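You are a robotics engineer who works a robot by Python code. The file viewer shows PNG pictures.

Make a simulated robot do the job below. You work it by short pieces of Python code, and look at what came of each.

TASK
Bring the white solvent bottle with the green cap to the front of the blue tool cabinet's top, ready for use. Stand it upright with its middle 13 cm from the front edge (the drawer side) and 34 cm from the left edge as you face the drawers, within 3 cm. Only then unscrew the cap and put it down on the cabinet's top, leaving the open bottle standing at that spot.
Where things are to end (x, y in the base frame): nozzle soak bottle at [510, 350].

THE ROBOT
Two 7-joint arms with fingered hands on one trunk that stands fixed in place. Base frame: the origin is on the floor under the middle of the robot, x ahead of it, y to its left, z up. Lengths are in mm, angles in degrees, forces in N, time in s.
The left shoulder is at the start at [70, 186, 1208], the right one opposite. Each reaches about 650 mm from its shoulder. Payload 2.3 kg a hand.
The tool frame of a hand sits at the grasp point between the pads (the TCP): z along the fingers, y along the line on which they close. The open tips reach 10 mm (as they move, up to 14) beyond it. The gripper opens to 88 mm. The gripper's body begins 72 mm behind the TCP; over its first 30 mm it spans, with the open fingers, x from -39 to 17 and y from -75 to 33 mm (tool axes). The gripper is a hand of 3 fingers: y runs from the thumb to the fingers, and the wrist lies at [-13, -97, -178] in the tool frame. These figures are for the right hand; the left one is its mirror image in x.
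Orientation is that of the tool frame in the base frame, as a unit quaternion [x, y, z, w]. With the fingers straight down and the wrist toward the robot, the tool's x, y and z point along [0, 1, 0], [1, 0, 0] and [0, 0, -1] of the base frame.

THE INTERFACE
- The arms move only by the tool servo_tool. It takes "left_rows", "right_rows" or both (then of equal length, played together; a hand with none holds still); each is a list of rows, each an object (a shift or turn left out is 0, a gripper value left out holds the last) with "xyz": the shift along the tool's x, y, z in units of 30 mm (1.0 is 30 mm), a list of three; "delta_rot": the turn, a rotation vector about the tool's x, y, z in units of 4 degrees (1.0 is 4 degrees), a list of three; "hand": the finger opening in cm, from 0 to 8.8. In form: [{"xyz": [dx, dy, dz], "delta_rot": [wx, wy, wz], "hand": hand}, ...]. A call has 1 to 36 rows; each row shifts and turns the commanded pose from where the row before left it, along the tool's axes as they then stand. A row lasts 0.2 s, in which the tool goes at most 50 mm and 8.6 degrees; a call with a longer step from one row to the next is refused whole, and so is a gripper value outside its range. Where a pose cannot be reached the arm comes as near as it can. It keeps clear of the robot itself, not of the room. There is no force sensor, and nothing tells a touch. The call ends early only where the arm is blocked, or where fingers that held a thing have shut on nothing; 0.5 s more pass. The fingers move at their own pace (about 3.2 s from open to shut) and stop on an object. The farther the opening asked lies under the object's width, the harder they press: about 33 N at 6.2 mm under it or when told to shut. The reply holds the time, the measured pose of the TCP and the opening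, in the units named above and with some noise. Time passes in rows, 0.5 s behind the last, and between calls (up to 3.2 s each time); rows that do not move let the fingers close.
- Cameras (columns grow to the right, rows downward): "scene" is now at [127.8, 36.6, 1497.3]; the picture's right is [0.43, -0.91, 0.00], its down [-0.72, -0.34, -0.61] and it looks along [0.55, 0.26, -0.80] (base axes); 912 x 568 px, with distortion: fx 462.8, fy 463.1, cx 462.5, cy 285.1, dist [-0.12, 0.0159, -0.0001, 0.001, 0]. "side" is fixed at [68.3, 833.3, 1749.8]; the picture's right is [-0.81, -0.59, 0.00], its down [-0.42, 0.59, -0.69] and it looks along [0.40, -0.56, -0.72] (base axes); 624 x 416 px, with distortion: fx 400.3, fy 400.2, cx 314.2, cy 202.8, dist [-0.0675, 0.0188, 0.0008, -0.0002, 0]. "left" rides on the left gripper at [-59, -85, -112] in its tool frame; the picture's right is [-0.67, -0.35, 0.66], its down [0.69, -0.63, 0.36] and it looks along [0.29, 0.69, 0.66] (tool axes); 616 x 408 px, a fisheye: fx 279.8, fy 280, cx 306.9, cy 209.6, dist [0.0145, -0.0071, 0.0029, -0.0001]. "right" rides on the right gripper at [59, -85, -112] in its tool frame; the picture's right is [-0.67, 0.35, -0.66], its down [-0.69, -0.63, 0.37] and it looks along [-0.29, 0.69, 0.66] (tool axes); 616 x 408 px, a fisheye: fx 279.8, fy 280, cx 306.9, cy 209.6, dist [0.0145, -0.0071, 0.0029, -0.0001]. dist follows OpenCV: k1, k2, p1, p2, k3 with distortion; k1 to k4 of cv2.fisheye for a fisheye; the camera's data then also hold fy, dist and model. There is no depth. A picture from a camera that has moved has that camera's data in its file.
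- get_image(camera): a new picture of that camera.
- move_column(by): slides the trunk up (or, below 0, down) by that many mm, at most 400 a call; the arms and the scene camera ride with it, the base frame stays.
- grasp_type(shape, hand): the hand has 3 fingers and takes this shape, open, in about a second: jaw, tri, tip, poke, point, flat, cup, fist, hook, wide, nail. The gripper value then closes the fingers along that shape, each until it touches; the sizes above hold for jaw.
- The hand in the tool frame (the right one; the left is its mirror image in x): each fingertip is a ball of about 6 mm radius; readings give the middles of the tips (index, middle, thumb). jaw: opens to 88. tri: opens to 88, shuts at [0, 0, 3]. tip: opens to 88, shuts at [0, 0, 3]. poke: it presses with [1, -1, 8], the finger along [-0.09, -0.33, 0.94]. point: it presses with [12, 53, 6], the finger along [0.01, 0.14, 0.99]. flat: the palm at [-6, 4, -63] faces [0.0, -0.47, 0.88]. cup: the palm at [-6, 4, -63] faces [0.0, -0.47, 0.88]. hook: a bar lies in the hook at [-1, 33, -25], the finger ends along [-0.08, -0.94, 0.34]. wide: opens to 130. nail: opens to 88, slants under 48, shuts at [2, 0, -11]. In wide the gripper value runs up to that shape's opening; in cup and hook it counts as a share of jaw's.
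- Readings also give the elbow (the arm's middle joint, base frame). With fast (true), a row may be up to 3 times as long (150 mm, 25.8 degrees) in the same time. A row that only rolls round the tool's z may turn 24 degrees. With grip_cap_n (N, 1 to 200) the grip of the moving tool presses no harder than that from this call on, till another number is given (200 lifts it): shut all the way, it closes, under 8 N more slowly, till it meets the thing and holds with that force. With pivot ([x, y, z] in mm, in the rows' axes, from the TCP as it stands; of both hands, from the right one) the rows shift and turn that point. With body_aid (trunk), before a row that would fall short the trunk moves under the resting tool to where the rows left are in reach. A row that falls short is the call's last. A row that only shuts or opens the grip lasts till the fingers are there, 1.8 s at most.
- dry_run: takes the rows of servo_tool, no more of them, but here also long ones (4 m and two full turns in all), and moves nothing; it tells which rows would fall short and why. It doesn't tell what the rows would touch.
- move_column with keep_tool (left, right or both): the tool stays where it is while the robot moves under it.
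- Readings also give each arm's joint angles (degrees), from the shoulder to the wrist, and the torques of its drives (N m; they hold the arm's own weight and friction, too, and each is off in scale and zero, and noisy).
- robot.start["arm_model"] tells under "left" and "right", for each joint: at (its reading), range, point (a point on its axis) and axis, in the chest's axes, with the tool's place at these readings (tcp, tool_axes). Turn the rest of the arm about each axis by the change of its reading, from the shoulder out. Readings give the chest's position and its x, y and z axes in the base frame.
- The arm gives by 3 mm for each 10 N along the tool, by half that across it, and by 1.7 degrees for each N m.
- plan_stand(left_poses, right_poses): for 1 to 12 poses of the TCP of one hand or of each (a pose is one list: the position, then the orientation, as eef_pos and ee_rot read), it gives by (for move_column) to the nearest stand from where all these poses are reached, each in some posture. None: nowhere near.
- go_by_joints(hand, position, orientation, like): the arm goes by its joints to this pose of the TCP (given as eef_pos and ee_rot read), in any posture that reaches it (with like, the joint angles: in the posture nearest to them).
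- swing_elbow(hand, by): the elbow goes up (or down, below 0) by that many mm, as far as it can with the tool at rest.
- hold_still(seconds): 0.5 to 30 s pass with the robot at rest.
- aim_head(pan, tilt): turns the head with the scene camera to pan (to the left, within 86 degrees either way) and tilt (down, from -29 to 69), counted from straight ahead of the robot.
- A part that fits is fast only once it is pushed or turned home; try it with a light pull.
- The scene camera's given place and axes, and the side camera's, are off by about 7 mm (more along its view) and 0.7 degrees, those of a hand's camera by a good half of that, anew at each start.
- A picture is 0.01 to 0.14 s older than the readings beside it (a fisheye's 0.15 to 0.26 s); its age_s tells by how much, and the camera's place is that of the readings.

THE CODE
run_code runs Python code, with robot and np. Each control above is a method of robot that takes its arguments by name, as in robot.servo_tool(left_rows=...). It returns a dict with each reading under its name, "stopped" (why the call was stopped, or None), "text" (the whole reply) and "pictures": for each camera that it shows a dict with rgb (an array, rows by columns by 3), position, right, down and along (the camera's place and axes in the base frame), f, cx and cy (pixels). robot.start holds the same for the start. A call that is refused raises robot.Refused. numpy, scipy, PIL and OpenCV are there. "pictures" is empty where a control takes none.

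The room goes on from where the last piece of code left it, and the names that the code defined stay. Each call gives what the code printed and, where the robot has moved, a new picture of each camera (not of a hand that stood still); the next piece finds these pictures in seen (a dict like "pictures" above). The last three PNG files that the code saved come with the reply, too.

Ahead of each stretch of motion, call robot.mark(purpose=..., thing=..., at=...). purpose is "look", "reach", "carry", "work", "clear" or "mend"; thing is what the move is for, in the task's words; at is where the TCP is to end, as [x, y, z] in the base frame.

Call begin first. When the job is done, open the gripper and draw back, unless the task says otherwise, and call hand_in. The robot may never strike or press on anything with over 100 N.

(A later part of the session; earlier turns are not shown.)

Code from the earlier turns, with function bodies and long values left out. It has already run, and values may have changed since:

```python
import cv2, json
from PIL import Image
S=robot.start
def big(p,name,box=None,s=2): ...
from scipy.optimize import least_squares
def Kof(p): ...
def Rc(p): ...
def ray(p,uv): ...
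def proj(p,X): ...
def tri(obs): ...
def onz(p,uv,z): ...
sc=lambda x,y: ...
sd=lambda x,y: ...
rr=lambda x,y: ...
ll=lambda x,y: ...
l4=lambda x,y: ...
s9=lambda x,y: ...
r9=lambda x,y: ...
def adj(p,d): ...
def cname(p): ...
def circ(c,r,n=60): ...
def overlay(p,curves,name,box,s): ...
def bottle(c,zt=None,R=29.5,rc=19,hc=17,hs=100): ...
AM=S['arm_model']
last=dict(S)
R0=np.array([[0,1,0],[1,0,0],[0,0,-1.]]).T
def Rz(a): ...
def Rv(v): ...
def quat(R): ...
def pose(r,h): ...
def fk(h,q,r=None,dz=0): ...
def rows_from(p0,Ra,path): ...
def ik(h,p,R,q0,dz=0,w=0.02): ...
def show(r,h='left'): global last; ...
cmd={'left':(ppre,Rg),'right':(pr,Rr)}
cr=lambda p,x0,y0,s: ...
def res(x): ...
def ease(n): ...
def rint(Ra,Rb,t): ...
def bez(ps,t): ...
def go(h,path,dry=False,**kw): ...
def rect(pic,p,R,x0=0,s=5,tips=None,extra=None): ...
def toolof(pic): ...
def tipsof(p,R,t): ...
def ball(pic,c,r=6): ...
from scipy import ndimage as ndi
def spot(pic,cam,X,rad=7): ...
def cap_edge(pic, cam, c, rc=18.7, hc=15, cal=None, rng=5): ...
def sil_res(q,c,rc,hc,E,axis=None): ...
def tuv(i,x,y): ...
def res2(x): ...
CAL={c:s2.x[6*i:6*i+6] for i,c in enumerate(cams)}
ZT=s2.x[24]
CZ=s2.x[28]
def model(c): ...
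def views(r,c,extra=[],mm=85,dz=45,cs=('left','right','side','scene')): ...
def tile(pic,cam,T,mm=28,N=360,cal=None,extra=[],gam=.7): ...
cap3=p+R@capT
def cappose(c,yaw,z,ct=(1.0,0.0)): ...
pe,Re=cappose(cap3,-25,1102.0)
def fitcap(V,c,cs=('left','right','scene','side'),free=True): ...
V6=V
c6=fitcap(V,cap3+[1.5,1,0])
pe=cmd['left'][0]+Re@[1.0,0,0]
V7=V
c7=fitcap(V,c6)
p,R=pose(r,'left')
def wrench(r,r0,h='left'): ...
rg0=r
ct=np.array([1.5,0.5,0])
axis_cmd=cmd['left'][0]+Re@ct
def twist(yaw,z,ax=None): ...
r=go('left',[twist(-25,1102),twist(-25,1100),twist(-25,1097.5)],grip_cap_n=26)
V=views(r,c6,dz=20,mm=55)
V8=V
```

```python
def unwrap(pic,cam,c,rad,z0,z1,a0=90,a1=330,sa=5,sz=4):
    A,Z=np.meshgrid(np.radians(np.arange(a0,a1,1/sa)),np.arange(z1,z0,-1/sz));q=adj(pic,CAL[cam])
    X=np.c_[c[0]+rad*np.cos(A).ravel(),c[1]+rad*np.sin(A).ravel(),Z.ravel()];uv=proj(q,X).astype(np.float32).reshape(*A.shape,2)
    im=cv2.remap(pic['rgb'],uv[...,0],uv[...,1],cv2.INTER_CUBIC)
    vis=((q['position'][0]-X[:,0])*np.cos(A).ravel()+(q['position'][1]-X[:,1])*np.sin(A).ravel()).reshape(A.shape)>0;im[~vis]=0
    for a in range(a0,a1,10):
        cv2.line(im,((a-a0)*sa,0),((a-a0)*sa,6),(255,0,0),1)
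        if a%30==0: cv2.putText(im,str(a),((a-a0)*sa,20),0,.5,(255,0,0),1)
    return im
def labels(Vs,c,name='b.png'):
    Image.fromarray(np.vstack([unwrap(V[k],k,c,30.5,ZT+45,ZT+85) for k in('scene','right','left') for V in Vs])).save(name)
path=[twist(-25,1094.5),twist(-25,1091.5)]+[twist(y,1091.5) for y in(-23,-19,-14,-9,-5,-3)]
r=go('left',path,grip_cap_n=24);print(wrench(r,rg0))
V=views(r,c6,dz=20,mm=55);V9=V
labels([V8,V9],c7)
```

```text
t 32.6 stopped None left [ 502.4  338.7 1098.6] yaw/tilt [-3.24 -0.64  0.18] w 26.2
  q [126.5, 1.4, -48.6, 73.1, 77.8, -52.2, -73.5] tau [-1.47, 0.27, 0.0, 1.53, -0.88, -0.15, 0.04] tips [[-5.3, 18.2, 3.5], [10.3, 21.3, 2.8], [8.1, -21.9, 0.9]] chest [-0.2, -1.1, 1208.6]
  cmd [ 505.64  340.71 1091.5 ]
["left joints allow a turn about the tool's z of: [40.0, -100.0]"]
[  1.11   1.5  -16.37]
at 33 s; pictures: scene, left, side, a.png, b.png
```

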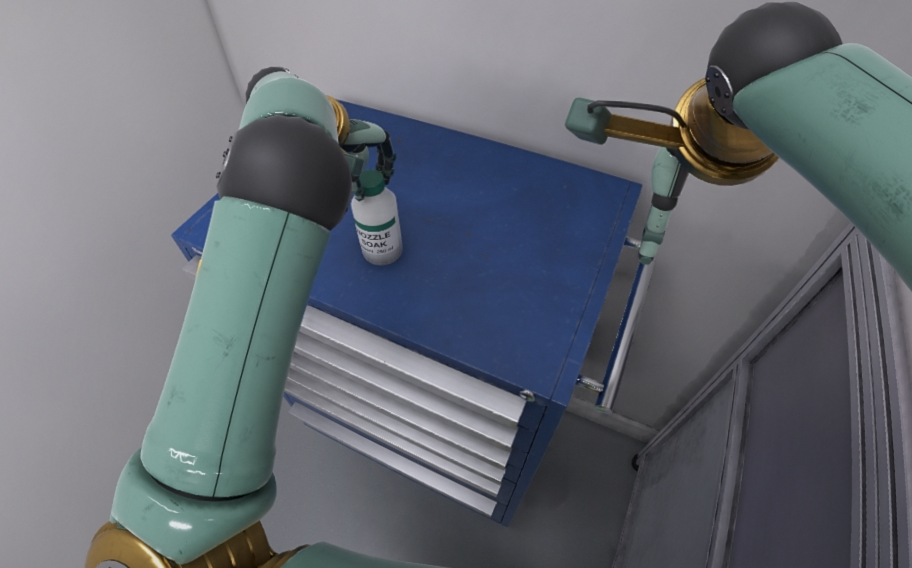

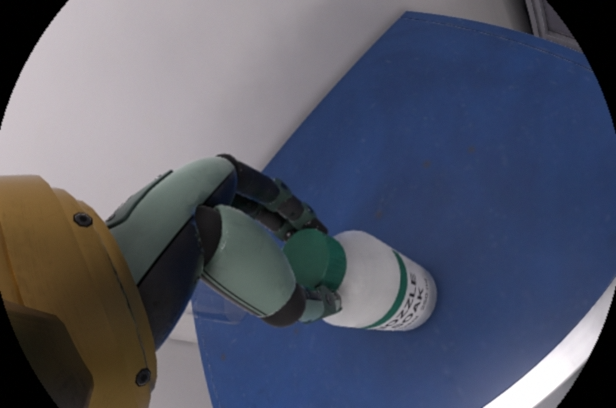

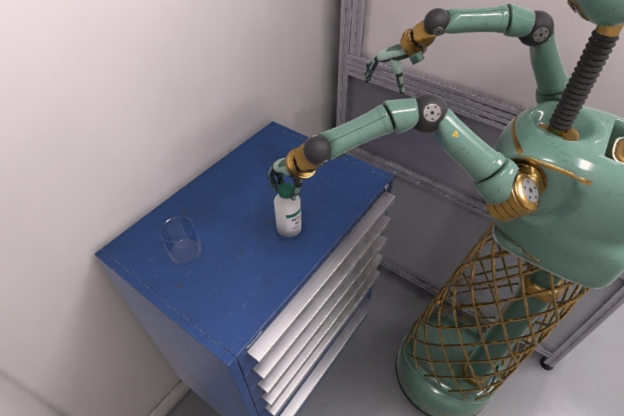

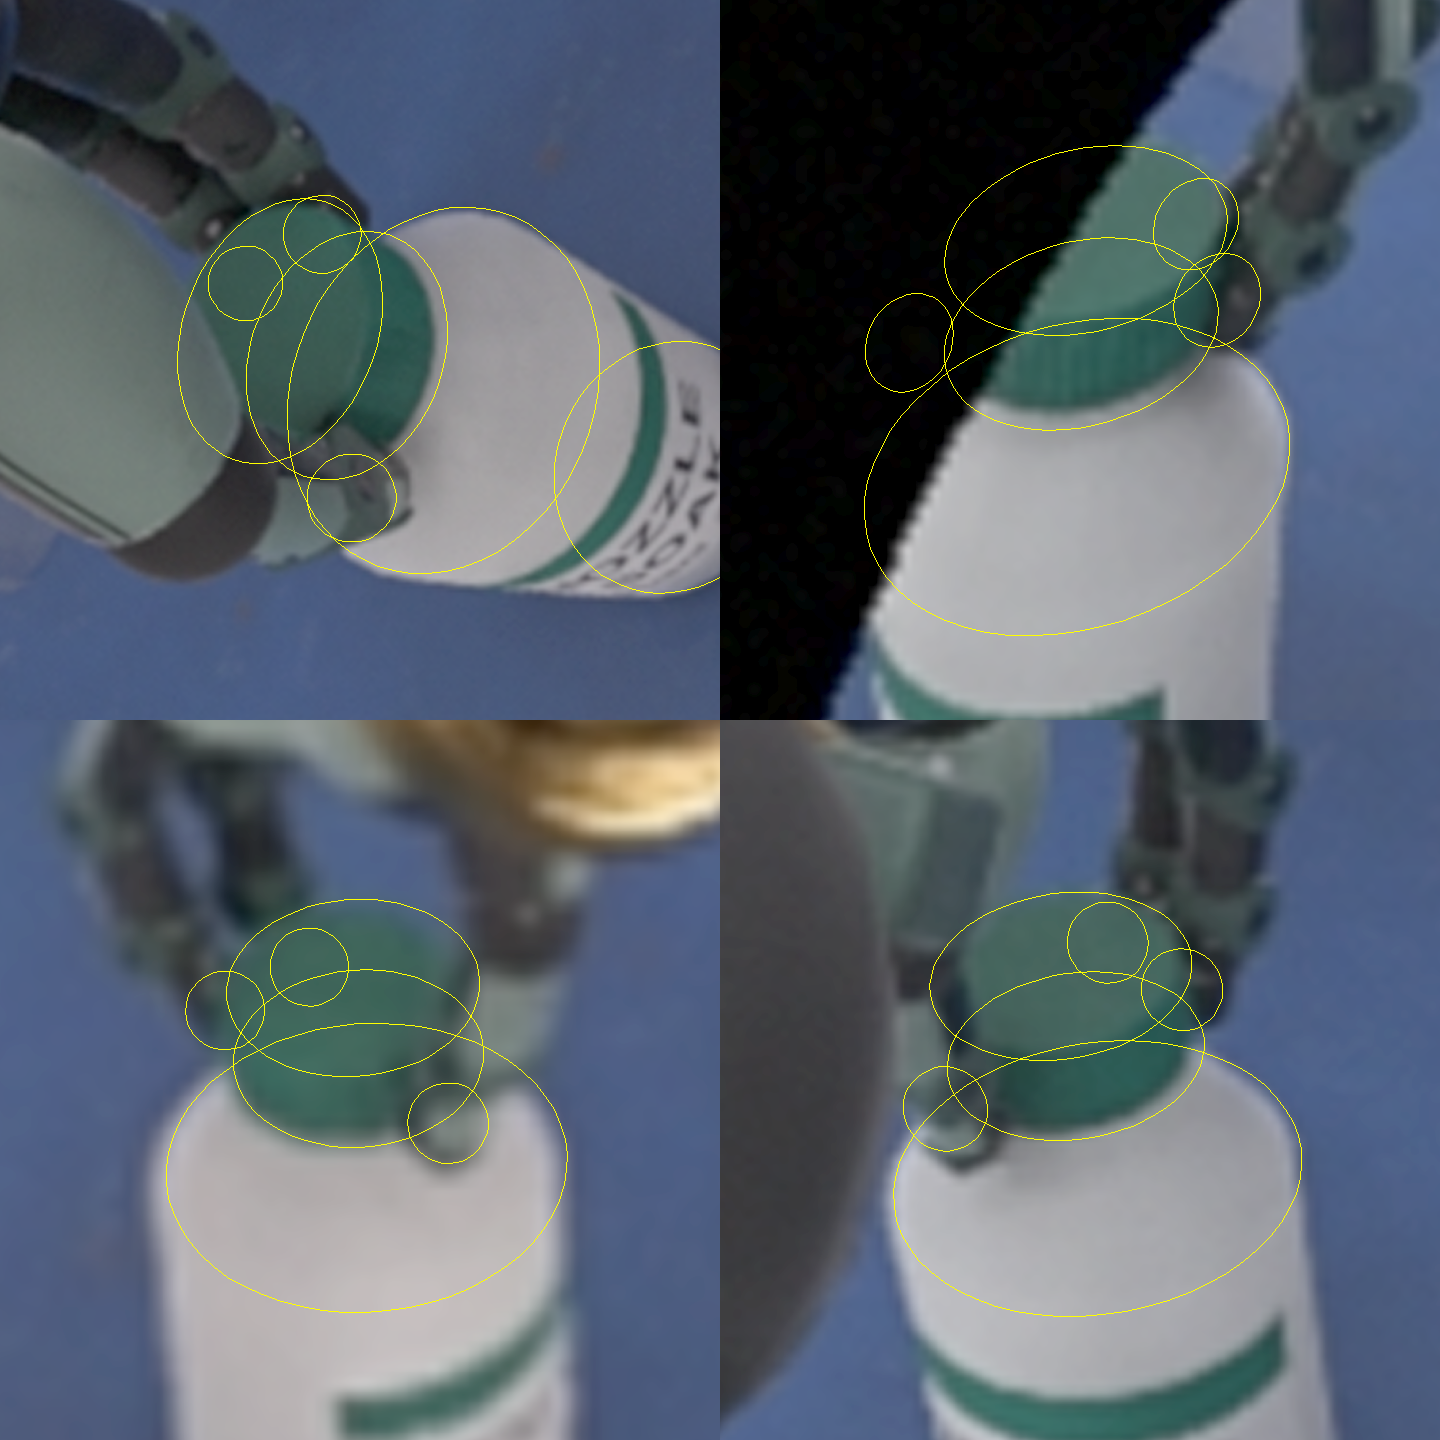

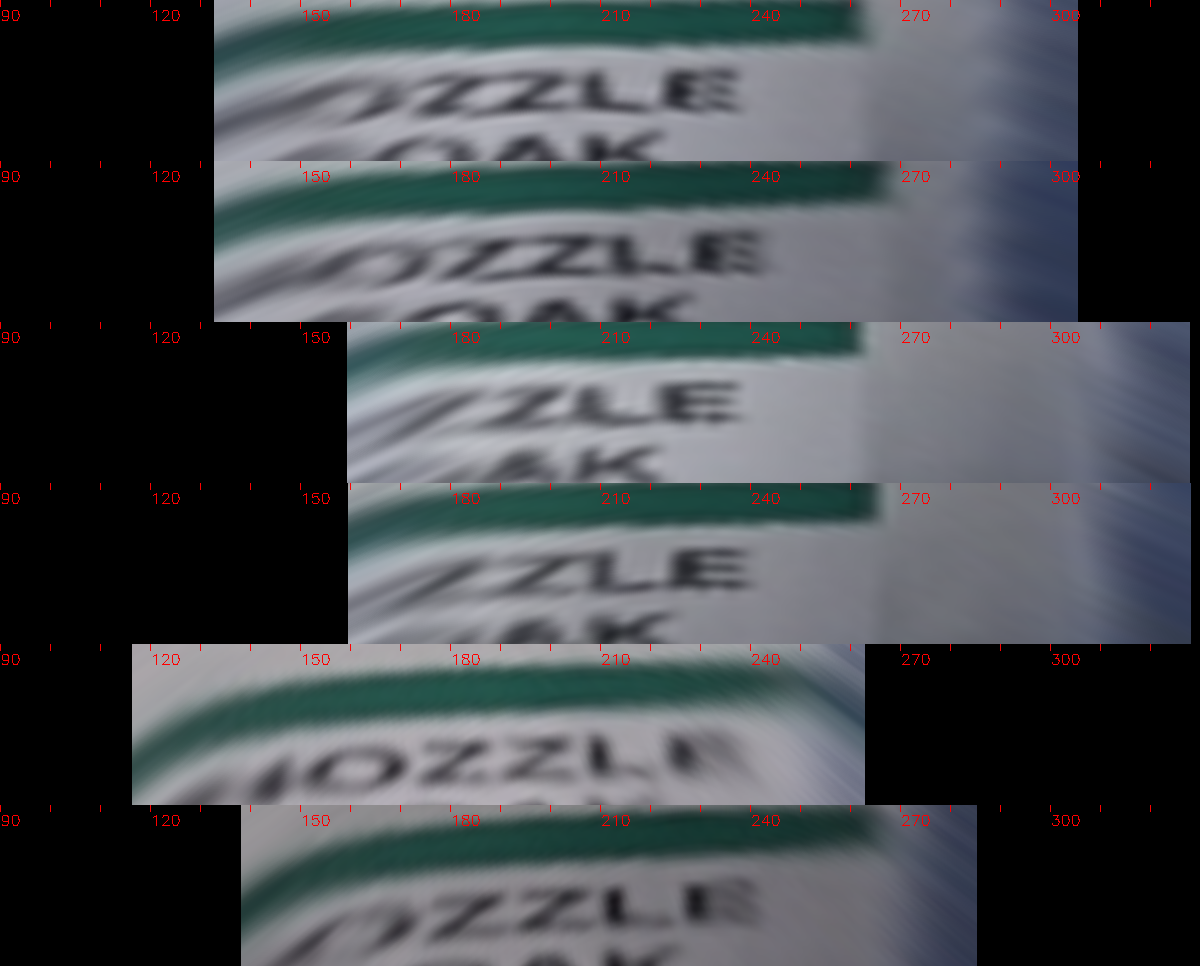

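```python
path=[twist(y,1091.0) for y in(0,4,8,10)]
r=go('left',path);print(wrench(r,rg0))
V=views(r,c6,dz=20,mm=55);V10=V
labels([V9,V10],c7)
Image.fromarray(np.vstack([np.hstack([tile(W[k],k,[c6-[0,0,10]],mm=42,N=520)[0] for k in('left','scene','side')]) for W in(V8,V9,V10)])).save('c.png')
```

```text
t 34.2 stopped None left [ 502.1  339.3 1099.4] yaw/tilt [ 9.65 -0.6   0.36] w 27.1
  q [126.3, -4.5, -50.5, 78.0, 78.5, -45.5, -61.2] tau [-1.35, 0.27, 0.45, 0.99, -0.66, -0.48, 0.05] tips [[-3.1, 18.5, 2.7], [9.3, 20.3, 2.9], [1.7, -23.2, 1.8]] chest [-0.5, -1.0, 1208.7]
  cmd [ 505.99  340.61 1091.  ]
["left joints allow a turn about the tool's z of: [50.0, -80.0]"]
[  1.21   1.66 -15.5 ]
at 34 s; pictures: scene, left, side, a.png, b.png, c.png
```

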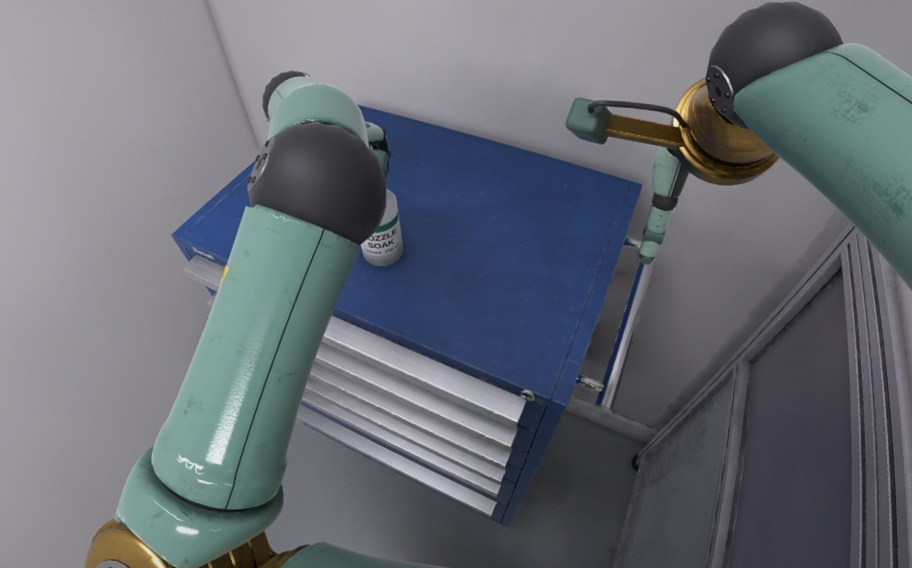

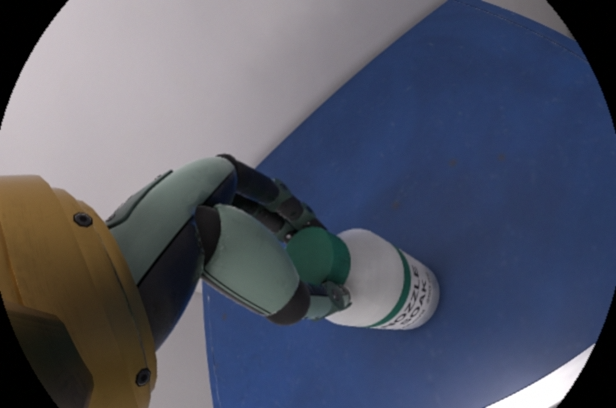

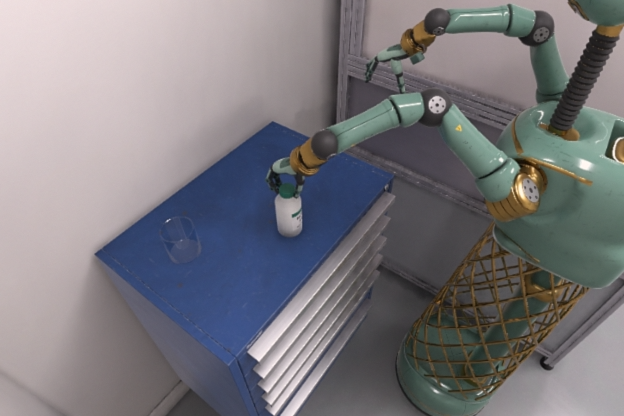

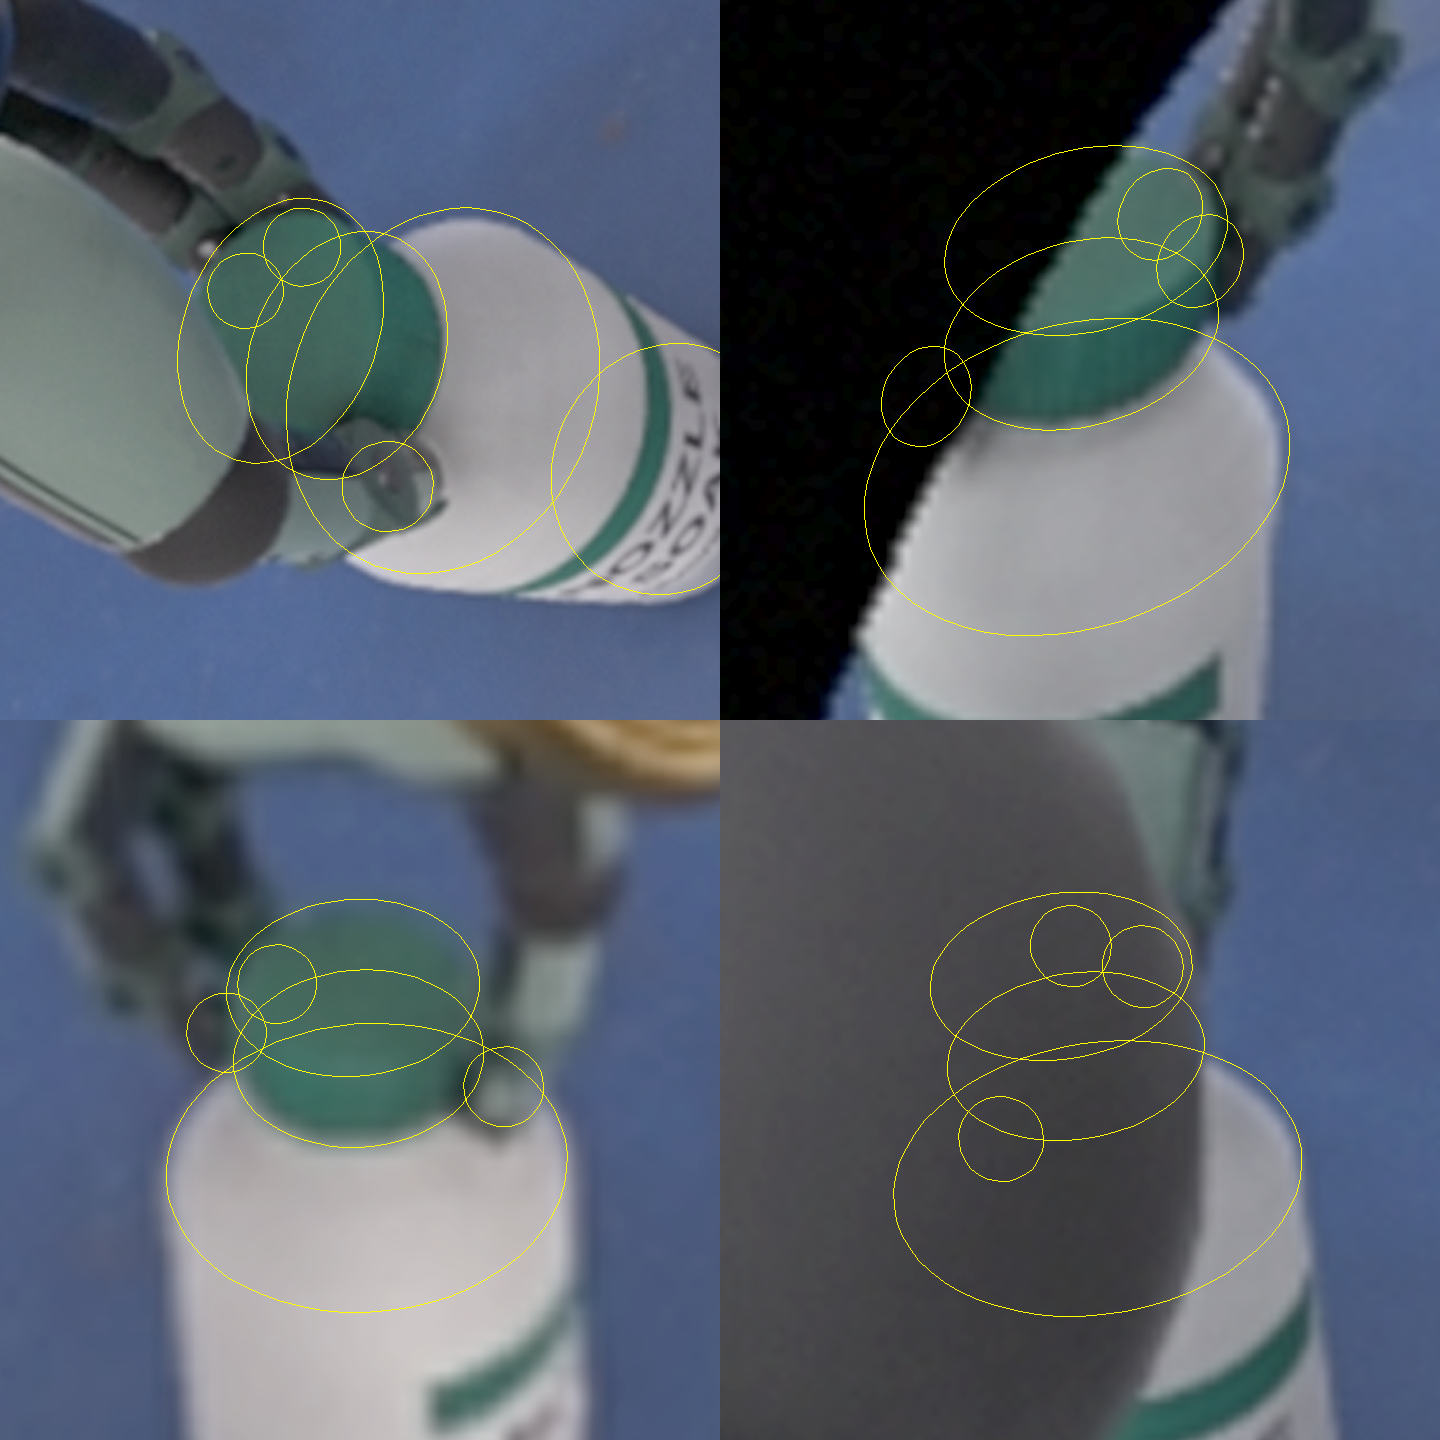

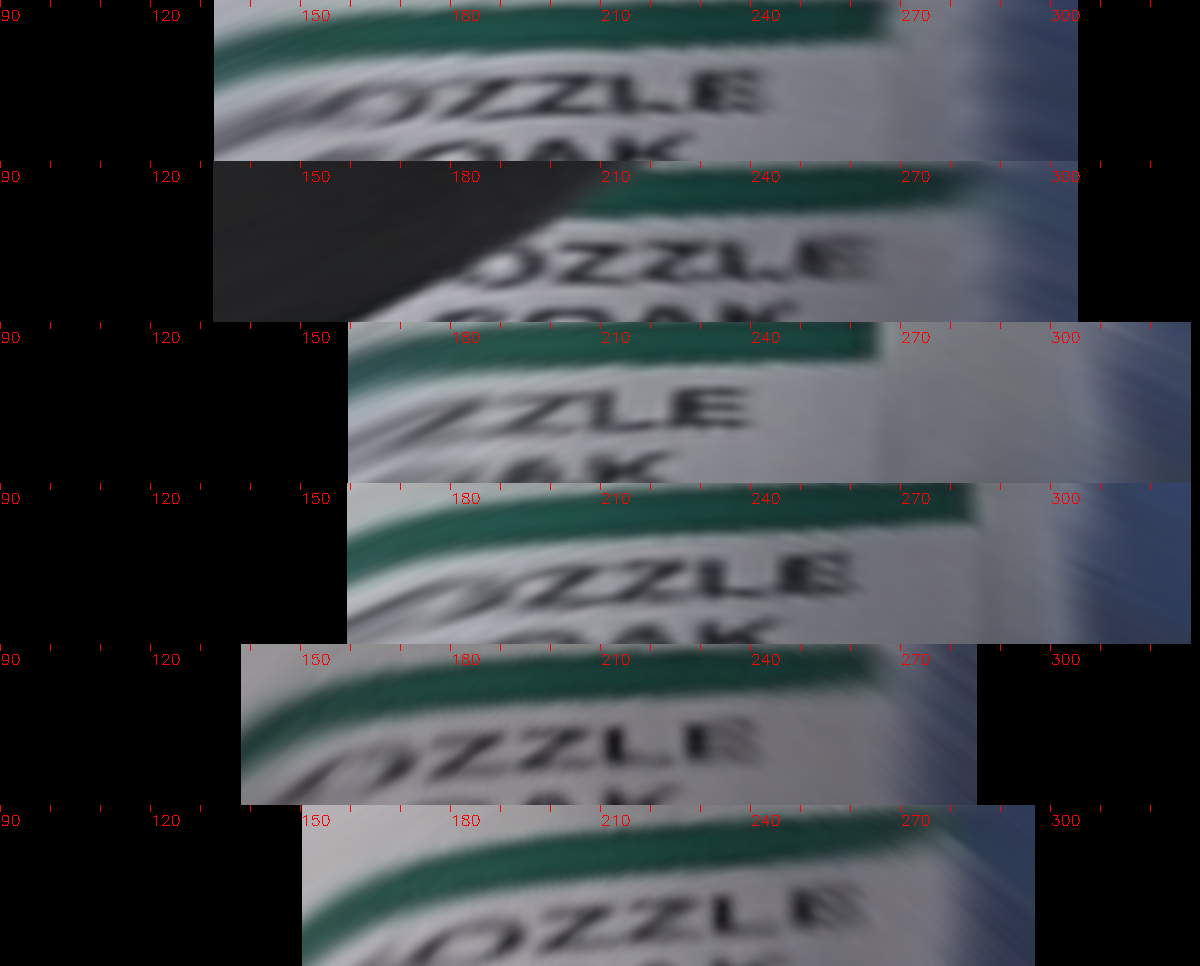

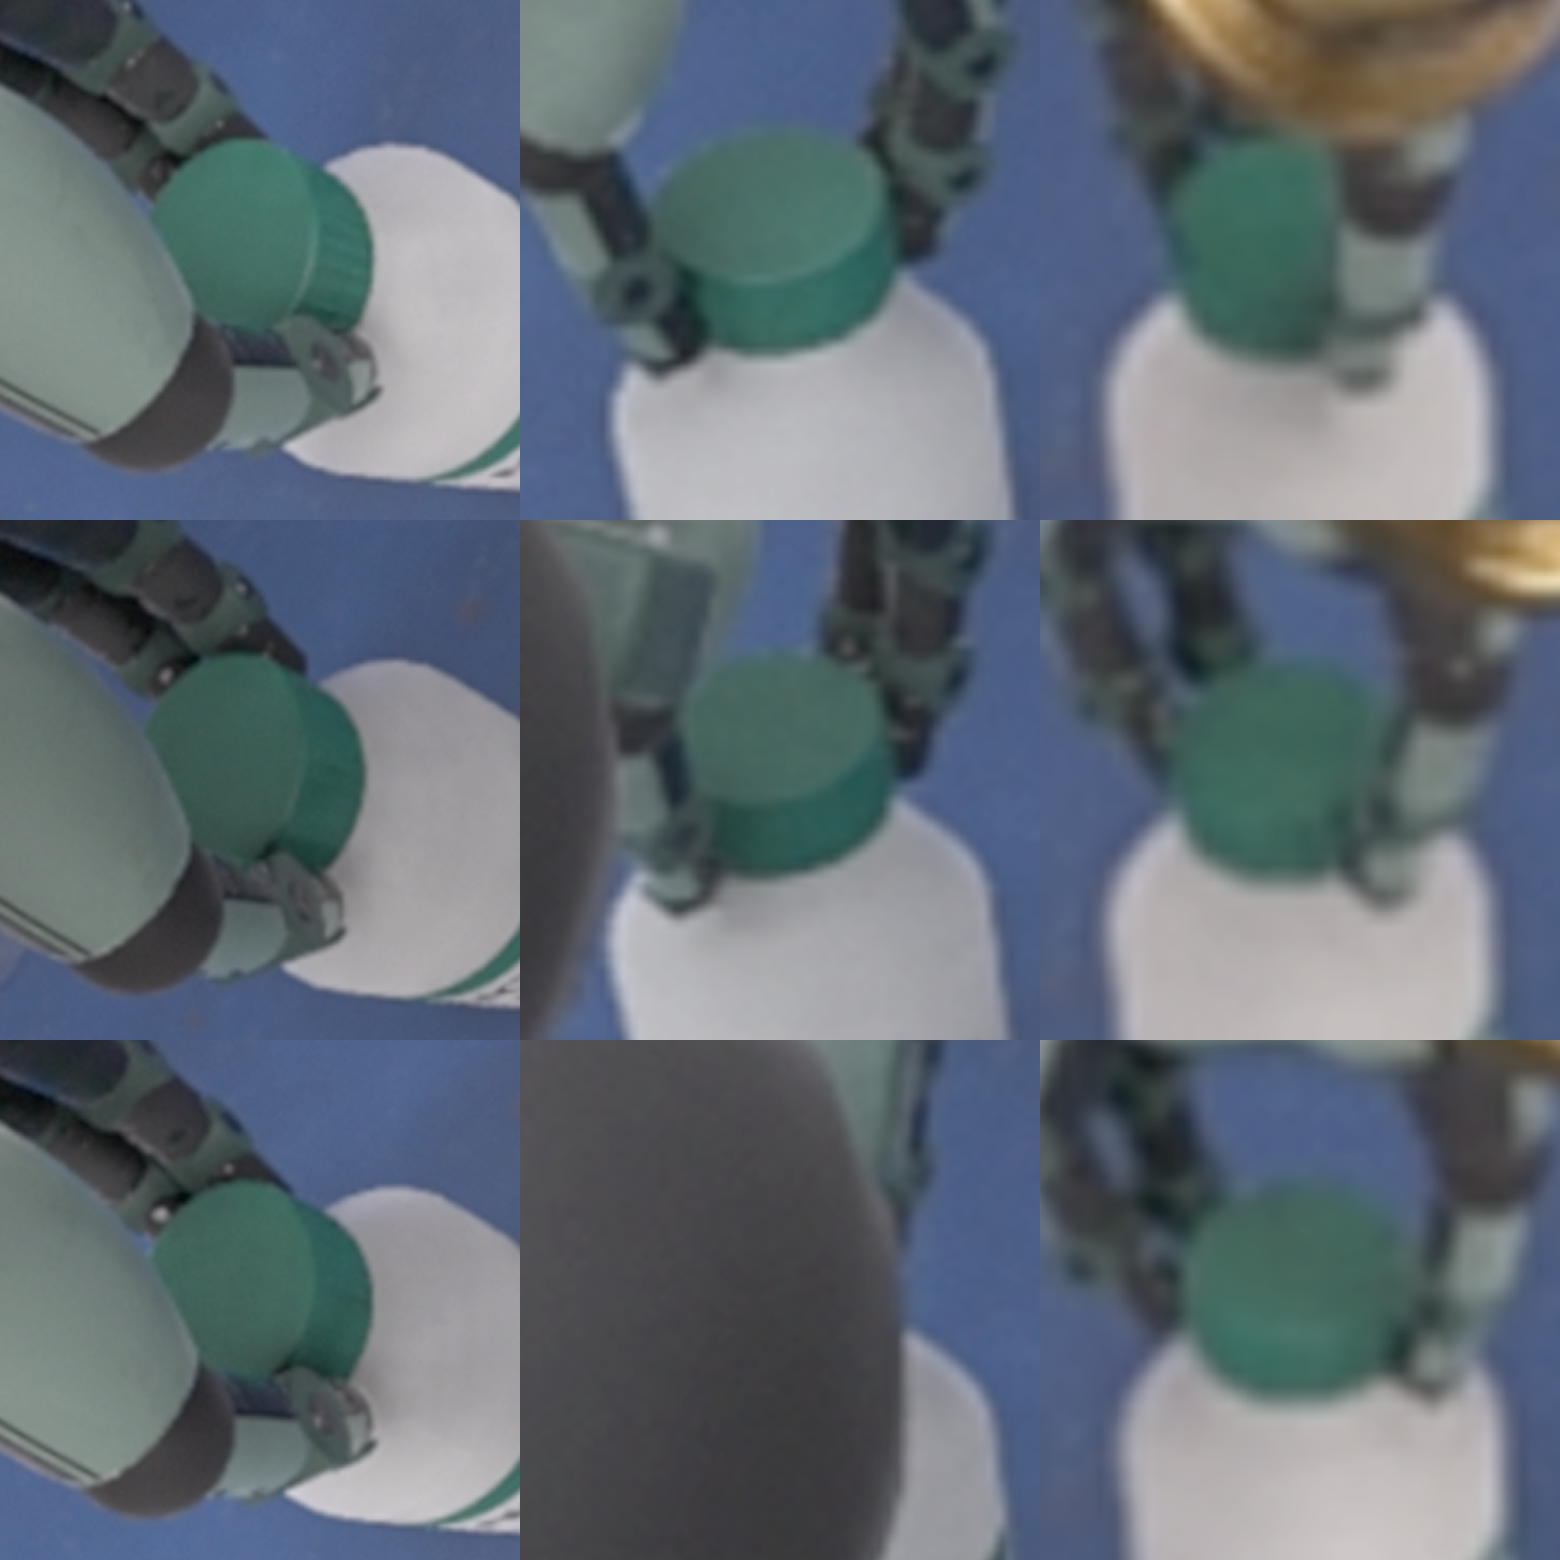

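```python
def rings(b,t,spec):
    ax=(t-b)/np.linalg.norm(t-b);u=np.cross(ax,[0,1,0]);u/=np.linalg.norm(u);v=np.cross(ax,u);a=np.linspace(0,2*np.pi,100)
    return [b+ax*h+rad*(np.outer(np.cos(a),u)+np.outer(np.sin(a),v)) for h,rad in spec]
RB=30.7
def body_edge(pic,cam,b,t,rng=5):
    q=adj(pic,CAL[cam]);uv=proj(q,np.vstack(rings(b,t,[(0,RB),(101,RB)])))
    H=cv2.convexHull(uv.astype(np.float32))[:,0].astype(float);H=np.vstack([H,H[:1]]);d=np.r_[0,np.cumsum(np.linalg.norm(np.diff(H,axis=0),axis=1))];u=np.linspace(0,d[-1],120,endpoint=False)
    H=np.c_[np.interp(u,d,H[:,0]),np.interp(u,d,H[:,1])];cen=H.mean(0);f=pic['rgb'].astype(np.float32);out=[]
    for i in range(len(H)):
        tt=H[(i+1)%len(H)]-H[i-1];n=np.array([tt[1],-tt[0]]);n/=np.linalg.norm(n)
        if n@(H[i]-cen)<0:n=-n
        s=np.arange(-rng,rng+.01,.1);L=H[i]+np.outer(s,n);col=np.stack([ndi.map_coordinates(f[...,k],[L[:,1],L[:,0]],order=1) for k in range(3)],1)
        a,bb=col[:8].mean(0),col[-8:].mean(0)
        if not(a.min()>60 and a[0]>.8*a[2] and a[0]>.95*a[1] and bb[2]>1.4*bb[1]): continue
        w=(col-a)@(bb-a)/((bb-a)@(bb-a));out.append(L[np.argmax(w>.5)])
    return np.array(out)
AN=np.c_[np.cos(np.linspace(0,2*np.pi,720,endpoint=False)),np.sin(np.linspace(0,2*np.pi,720,endpoint=False))]
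def hull_res(q,X,E): return (E@AN.T-(proj(q,np.vstack(X))@AN.T).max(0)).max(1)
def fitbottle(V,c,cs=('left','right','scene','side'),cap=True):
    b0=np.r_[c[:2],ZT];t0=np.r_[c[:2],CZ];Qs={k:adj(V[k],CAL[k]) for k in cs}
    EB={k:body_edge(V[k],k,b0,t0,rng=6 if k=='left' else 4) for k in cs};EC={k:cap_edge(V[k],k,t0,rng=6 if k=='left' else 4) if cap else [] for k in cs}
    def f(x):
        b=np.r_[x[:2],ZT+.8];t=np.r_[x[2:4],CZ];r=[[x[4]*.3]]
        for k in cs:
            if len(EB[k]): r.append(hull_res(Qs[k],rings(b,t,[(0,RB),(101,RB)]),EB[k]))
            if len(EC[k]): r.append(hull_res(Qs[k],rings(b,t,[(126+x[4],18.5),(140.7+x[4],18.5)]),EC[k]))
        return np.concatenate(r)
    s=least_squares(f,np.r_[c[:2],c[:2],0],loss='soft_l1',f_scale=.5);return s.x
for W in(V6,V7,V8,V9,V10): print('base, top, cap rise',fitbottle(W,c7))
rg=np.array(AM['right']['range'],float);rg[1,0]+=2
for nm,tip in(('jaw',[-2,49.5,3]),('wide',[-2,73,-11]),('flat',[0,89,-22])):
  for dz in(0,-60,-100,-130):
    def f(q):
        a,B,_,_=fk('right',q,r=S,dz=dz);return np.r_[a+B@tip-[504,341,1053],30*(B[:,0]-[0,0,1]),5*((a+B@tip)[2]-1053)]
    s=least_squares(f,[80,-20,90,44,0,-15,0],bounds=(rg[:,0],rg[:,1]));a,B,J,_=fk('right',s.x,r=S,dz=dz)
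    print(nm,dz,round(np.linalg.norm(s.fun[:2]),1),s.x,a,B[:,2],B[:,0])
```

```text
base, top, cap rise [504.47 341.76 503.86 340.98  -0.27]
base, top, cap rise [505.9  341.66 504.95 340.88   0.31]
base, top, cap rise [504.87 342.89 504.16 341.96   0.22]
base, top, cap rise [504.75 343.09 504.54 342.47  -0.45]
base, top, cap rise [503.29 342.65 502.85 341.62  -0.35]
jaw 0 49.8 [ 68.73 -21.    89.99  43.66  24.27   5.33 -42.44] [ 431.48  288.05 1062.63] [-0.17  0.97 -0.17] [0.11 0.19 0.98]
jaw -60 40.8 [ 76.6  -21.    89.99  45.62  25.15   5.13 -36.68] [ 436.32  294.25 1060.05] [-0.18  0.98 -0.11] [0.07 0.13 0.99]
jaw -100 37.4 [ 82.07 -21.    89.99  46.44  26.4    5.01 -33.19] [ 438.17  296.63 1058.48] [-0.18  0.98 -0.08] [0.05 0.09 0.99]
jaw -130 36.0 [ 86.25 -21.    89.99  46.78  27.66   4.92 -30.78] [ 438.88  297.53 1057.36] [-0.18  0.98 -0.05] [0.03 0.06 1.  ]
wide 0 44.2 [ 68.82 -21.    89.94  43.6  -69.06  -4.32  51.23] [ 409.5   294.64 1064.88] [-0.28  0.95 -0.15] [0.11 0.19 0.98]
wide -60 35.4 [ 76.64 -21.    89.92  45.55 -59.39  -3.78  48.14] [ 414.14  300.36 1061.54] [-0.29  0.95 -0.1 ] [0.07 0.12 0.99]
wide -100 31.9 [ 82.09 -21.    89.89  46.35 -51.88  -3.51  45.38] [ 415.91  302.52 1059.52] [-0.29  0.95 -0.07] [0.05 0.09 1.  ]
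wide -130 30.5 [ 86.26 -21.    89.88  46.7  -46.19  -3.33  43.34] [ 416.59  303.34 1058.06] [-0.3   0.95 -0.05] [0.03 0.06 1.  ]
flat 0 39.6 [ 68.84 -21.    89.97  43.67 -45.37  -8.03  27.68] [ 393.85  297.63 1065.21] [-0.35  0.92 -0.14] [0.11 0.19 0.98]
flat -60 30.8 [ 76.6  -21.    89.97  45.6  -35.86  -7.63  24.67] [ 398.42  303.09 1061.19] [-0.36  0.93 -0.1 ] [0.07 0.13 0.99]
flat -100 27.4 [ 82.02 -21.    89.97  46.41 -29.34  -7.43  22.83] [ 400.18  305.17 1058.74] [-0.37  0.93 -0.07] [0.05 0.09 0.99]
flat -130 26.0 [ 86.19 -21.    89.97  46.76 -24.51  -7.33  21.64] [ 400.86  305.96 1057.  ] [-0.37  0.93 -0.05] [0.04 0.06 1.  ]
at 34 s; pictures: none, as the robot has not moved
```

```python
FREE=[([158.4,-12.1,-86.9,82.9,-120.0,97.2,108.1],[3.09,-1.36,-0.78,-1.87,0.29,-0.11,0.03]),
([120.0,-15.1,-55.5,43.3,68.3,-57.3,-25.4],[8.09,0.85,-0.99,-1.58,0.13,0.5,0.06]),
([106.9,-9.9,-55.0,29.1,66.0,-50.8,-18.4],[8.76,-0.43,-0.84,-1.36,0.1,0.44,0.06]),
([118.8,-14.4,-52.7,51.9,72.6,-51.4,-35.6],[8.13,0.28,-1.22,-1.59,0.18,0.36,0.01]),
([106.1,-14.0,-51.3,40.4,69.5,-44.4,-26.0],[8.73,-0.22,-1.04,-1.35,0.12,0.43,0.02]),
([125.5,1.0,-43.9,81.3,86.5,-43.8,-82.6],[6.77,-1.77,-1.07,-1.93,0.19,-0.01,0.06]),
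([125.1,10.9,-45.5,59.2,70.4,-66.0,-85.2],[6.67,-2.02,-0.61,-1.71,0.34,0.06,0.02])]
def gfeat(q):
    a,B,J,A=fk('left',q,r=S);F=[]
    for X,n in((J[3],3),(J[5],5),(a+B@[0,-50,-110],7)):
        v=np.cross(A,(X-J)/1000)@[0,0,9.81];v[n:]=0;F.append(v)
    return np.c_[np.array(F).T,np.eye(7)]
Wt=1/np.array([.35,.35,.15,.15,.05,.05,.02])
th=np.linalg.lstsq(np.vstack([gfeat(q)*Wt[:,None] for q,t in FREE]+[np.c_[np.zeros((7,3)),np.diag(Wt)]]),np.concatenate([np.array(t)*Wt for q,t in FREE]+[np.zeros(7)]),rcond=None)[0];print(th)
print(np.std([gfeat(q)@th-t for q,t in FREE],0))
def ext(q,t):
    a,B,J,A=fk('left',q,r=S);X=a+B@[1.5,0,4];M=np.c_[np.cross(A,(X-J)/1000),A[:,2]]*Wt[:,None];y=(np.array(t)-gfeat(q)@th)*Wt
    x=np.linalg.lstsq(M,y,rcond=None)[0];return x,np.sqrt(np.diag(np.linalg.inv(M.T@M))),(M@x-y)
for q,t in(([124.8,11.2,-45.4,58.7,70.4,-66.0,-85.0],[7.07,-2.5,-0.66,-2.06,0.29,-0.08,0.04]),([124.4,11.6,-45.2,58.3,70.5,-65.8,-85.2],[3.45,-0.62,-0.38,-0.79,-0.27,-0.06,0.04]),([126.5,1.4,-48.6,73.1,77.8,-52.2,-73.5],[-1.47,0.27,0.0,1.53,-0.88,-0.15,0.04]),([126.3,-4.5,-50.5,78.0,78.5,-45.5,-61.2],[-1.35,0.27,0.45,0.99,-0.66,-0.48,0.05])): print(ext(q,t))
# right hand, palm down, stretched toward the bottle's shoulder
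def palmdown(az,pitch):
    h=np.array([np.cos(np.radians(az)),np.sin(np.radians(az)),0]);up=np.array([0,0,1.]);c,s=np.cos(np.radians(pitch)),np.sin(np.radians(pitch))
    z=c*h-s*up;y=s*h+c*up;return np.c_[np.cross(y,z),y,z]
bx=np.array([503.3,342.5]);hd=np.array([np.cos(np.radians(61)),np.sin(np.radians(61))])
for d in(40,35,30,25,20):
    Rr1=palmdown(58,52);tp=np.r_[bx-hd*d,ZT+110]-Rr1@[0,89,-22]
    print(d,tp,robot.plan_stand(right_poses=[[float(v) for v in tp]+quat(Rr1)])['text'],ik('right',tp,Rr1,np.array([85,-21,90,46,-26,-10,100.]),dz=-110))
print(seen.keys(), last['right_joint angles'], last['right_elbow'], last['left_elbow'])
```

```text
[ 1.89  0.08  0.89 -0.06 -0.25  0.29 -0.06 -0.1   0.04 -0.03]
[0.22 0.39 0.09 0.14 0.03 0.06 0.02]
(array([-0.5 , -0.1 ,  0.81, -0.02]), array([0.39, 0.23, 0.59, 0.02]), array([ 0.79,  1.75,  0.35,  0.89,  0.48, -0.04, -0.2 ]))
(array([-0.16, -0.16, -6.34,  0.04]), array([0.39, 0.23, 0.59, 0.02]), array([ 2.53, -1.88,  0.57,  2.25, -0.1 ,  0.63, -0.2 ]))
(array([  0.15,   0.35, -15.73,   0.15]), array([0.45, 0.2 , 0.6 , 0.02]), array([ 5.04, -0.03,  3.52,  1.2 , -1.5 ,  1.51,  0.05]))
(array([  0.35,  -0.26, -14.74,   0.11]), array([0.48, 0.22, 0.61, 0.03]), array([ 6.08,  0.01,  3.82,  2.83, -0.46,  1.73, -0.32]))
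40 [ 453.92  259.53 1003.97] by: -100.0 (array([  93.36,  -18.52,   79.27,   52.88, -136.38,  -14.48,   58.65]), np.float64(0.07922111284716311))
35 [ 456.34  263.9  1003.97] by: -100.0 (array([  94.29,  -20.72,   76.86,   49.17, -132.19,  -12.34,   57.15]), np.float64(0.08828304246363917))
30 [ 458.77  268.27 1003.97] by: -100.0 (array([  89.49,  -22.  ,   85.28,   45.45, -124.82,  -14.84,   39.29]), np.float64(0.3301631979204784))
25 [ 461.19  272.64 1003.97] by: None (array([  86.94,  -22.  ,   89.6 ,   45.27, -126.93,  -16.04,   35.81]), np.float64(4.718682366481211))
20 [ 463.62  277.02 1003.97] by: None (array([  86.5 ,  -22.  ,   89.81,   45.26, -128.78,  -15.57,   37.09]), np.float64(9.31911578395332))
dict_keys(['scene', 'right', 'left', 'side']) [156.1, -12.3, 31.0, 68.1, -26.0, -55.5, 41.6] [177.2, -127.7, 1402.6] [264.6, 183.6, 1331.5]
at 34 s; pictures: scene, side
```

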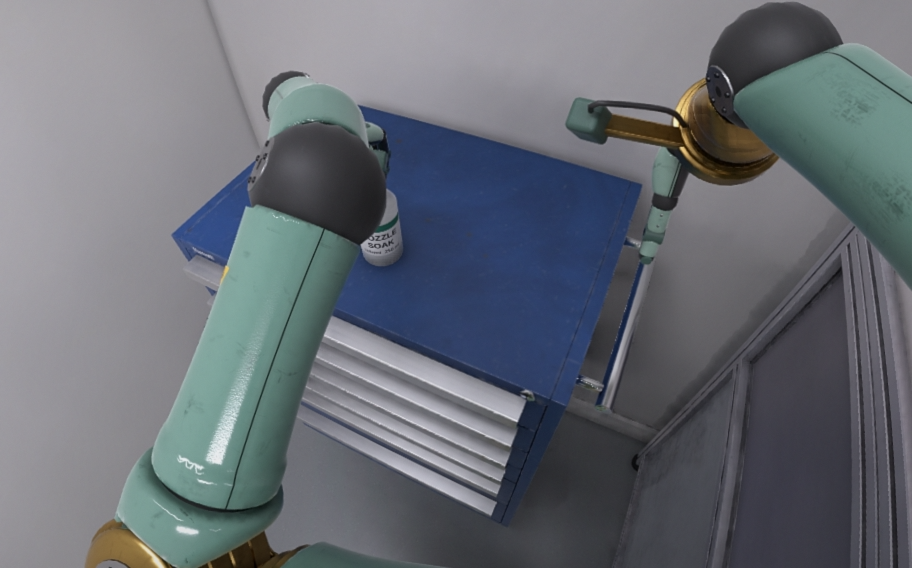

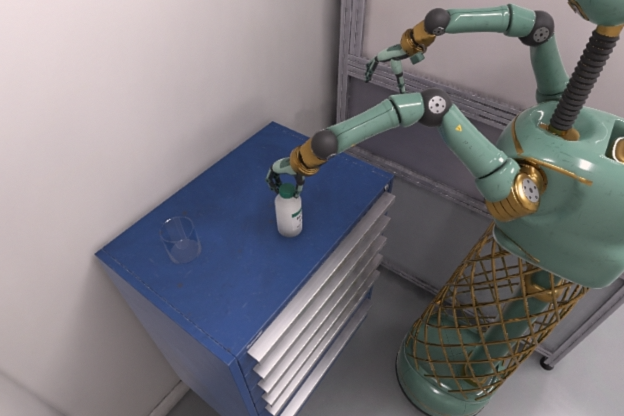

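```python
for dz in(-80,-100,-120):
    print(dz,[(y,round(ik('left',np.array([503,342,1102.]),Rz(y)@R0,np.array([115,-10,-75,50,60,-70,30.]),dz=dz)[1],1)) for y in(-25,-15,60,70,75,80,85)])
robot.mark(purpose='mend',thing='green cap',at=[503,341,1102])
r=go('left',[twist(9,1096),twist(8,1101),twist(8,1101)+(5.8,)])
r=robot.move_column(by=-100,keep_tool='left');show(r);show(r,'right')
r=robot.grasp_type(shape='flat',hand='right');show(r,'right');show(r)
print(robot.dry_run(left_rows=[{'xyz':[0,0,0]}],right_rows=[{'xyz':[0,0,0]}])['text'])
print(tipsof(*pose(r,'left'),r['left_fingertips']),tipsof(*pose(r,'right'),r['right_fingertips']))
V=views(r,c6,dz=45,mm=85);V11=V;print(fitbottle(V,c6))
```

```text
-80 [(-25, np.float64(0.0)), (-15, np.float64(0.0)), (60, np.float64(0.0)), (70, np.float64(0.0)), (75, np.float64(0.0)), (80, np.float64(0.1)), (85, np.float64(3.5))]
-100 [(-25, np.float64(3.3)), (-15, np.float64(0.0)), (60, np.float64(0.0)), (70, np.float64(0.0)), (75, np.float64(0.1)), (80, np.float64(3.5)), (85, np.float64(8.2))]
-120 [(-25, np.float64(8.5)), (-15, np.float64(0.1)), (60, np.float64(0.0)), (70, np.float64(0.3)), (75, np.float64(4.3)), (80, np.float64(8.7)), (85, np.float64(13.3))]
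t 35.9 stopped None left [ 503.6  340.4 1100.7] yaw/tilt [ 8.27  0.17 -0.15] w 58.0
  q [127.7, -4.2, -50.4, 78.5, 77.4, -47.0, -62.4] tau [6.93, -1.16, -1.23, -1.8, 0.22, 0.16, 0.01] tips [[-4.6, 34.6, 3.6], [9.5, 34.9, 2.4], [1.2, -35.5, 2.0]] chest [6.7, 2.5, 1208.7]
  cmd [ 505.93  340.62 1101.  ]
["left joints allow a turn about the tool's z of: [50.0, -80.0]"]
t 38.1 stopped None left [ 504.3  340.7 1101.9] yaw/tilt [ 8.27  0.17 -0.15] w 58.2
  q [132.6, -3.1, -61.0, 60.8, 66.6, -64.5, -44.5] tau [6.05, -0.85, -1.09, -1.81, 0.26, 0.38, -0.02] tips [[-4.6, 34.6, 3.6], [9.5, 34.9, 2.4], [1.3, -36.3, 3.6]] chest [4.4, 2.8, 1108.0]
t 38.1 stopped None right [ 455.6    3.8 1129.7] yaw/tilt [ 0.    0.   -0.16] w 87.9
  q [157.1, -11.9, 31.3, 69.1, -26.0, -55.4, 41.8] tau [4.33, 1.95, -0.15, -2.49, -0.16, 0.38, 0.06] tips [[5.1, 49.0, 1.9], [-9.2, 50.0, 3.1], [0.1, -50.4, 0.4]] chest [4.4, 2.8, 1108.0]
t 39.0 stopped None right [ 455.6    3.9 1129.4] yaw/tilt [-0.    0.08 -0.08] w 0.0
  q [157.1, -11.9, 31.3, 69.1, -26.0, -55.4, 41.8] tau [5.14, 2.69, -0.11, -2.44, -0.21, 0.37, 0.06] tips [[9.3, 78.0, -16.6], [-9.1, 86.8, -13.7], [41.7, 43.0, -36.6]] chest [4.4, 2.9, 1108.0]
t 39.0 stopped None left [ 504.5  340.9 1101.5] yaw/tilt [ 8.27  0.17 -0.15] w 58.2
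  q [132.6, -3.2, -61.0, 60.9, 66.7, -64.4, -44.5] tau [6.53, -1.46, -1.09, -1.69, 0.22, 0.31, 0.02] tips [[-4.6, 34.6, 3.6], [9.5, 34.9, 2.4], [1.3, -36.3, 3.6]] chest [4.4, 2.9, 1108.0]
every row is in reach
left fingertips at the last pose, as now bent (base frame): [[540.0, 341.0, 1098.0], [538.0, 355.0, 1098.0], [468.0, 337.0, 1098.0]]
right fingertips at the last pose, as now bent (base frame): [[531.0, 12.0, 1146.0], [540.0, -6.0, 1143.0], [496.0, 45.0, 1166.0]]
[array([ 539.39,  341.32, 1097.81]), array([ 537.66,  355.32, 1098.97]), array([ 468.38,  336.95, 1098.01])] [array([ 533.62,   13.22, 1145.88]), array([ 542.42,   -5.18, 1142.99]), array([ 498.65,   45.65, 1165.88])]
[505.22 343.04 504.24 342.5   -0.48]
at 39 s; pictures: scene, right, left, side, a.png
```

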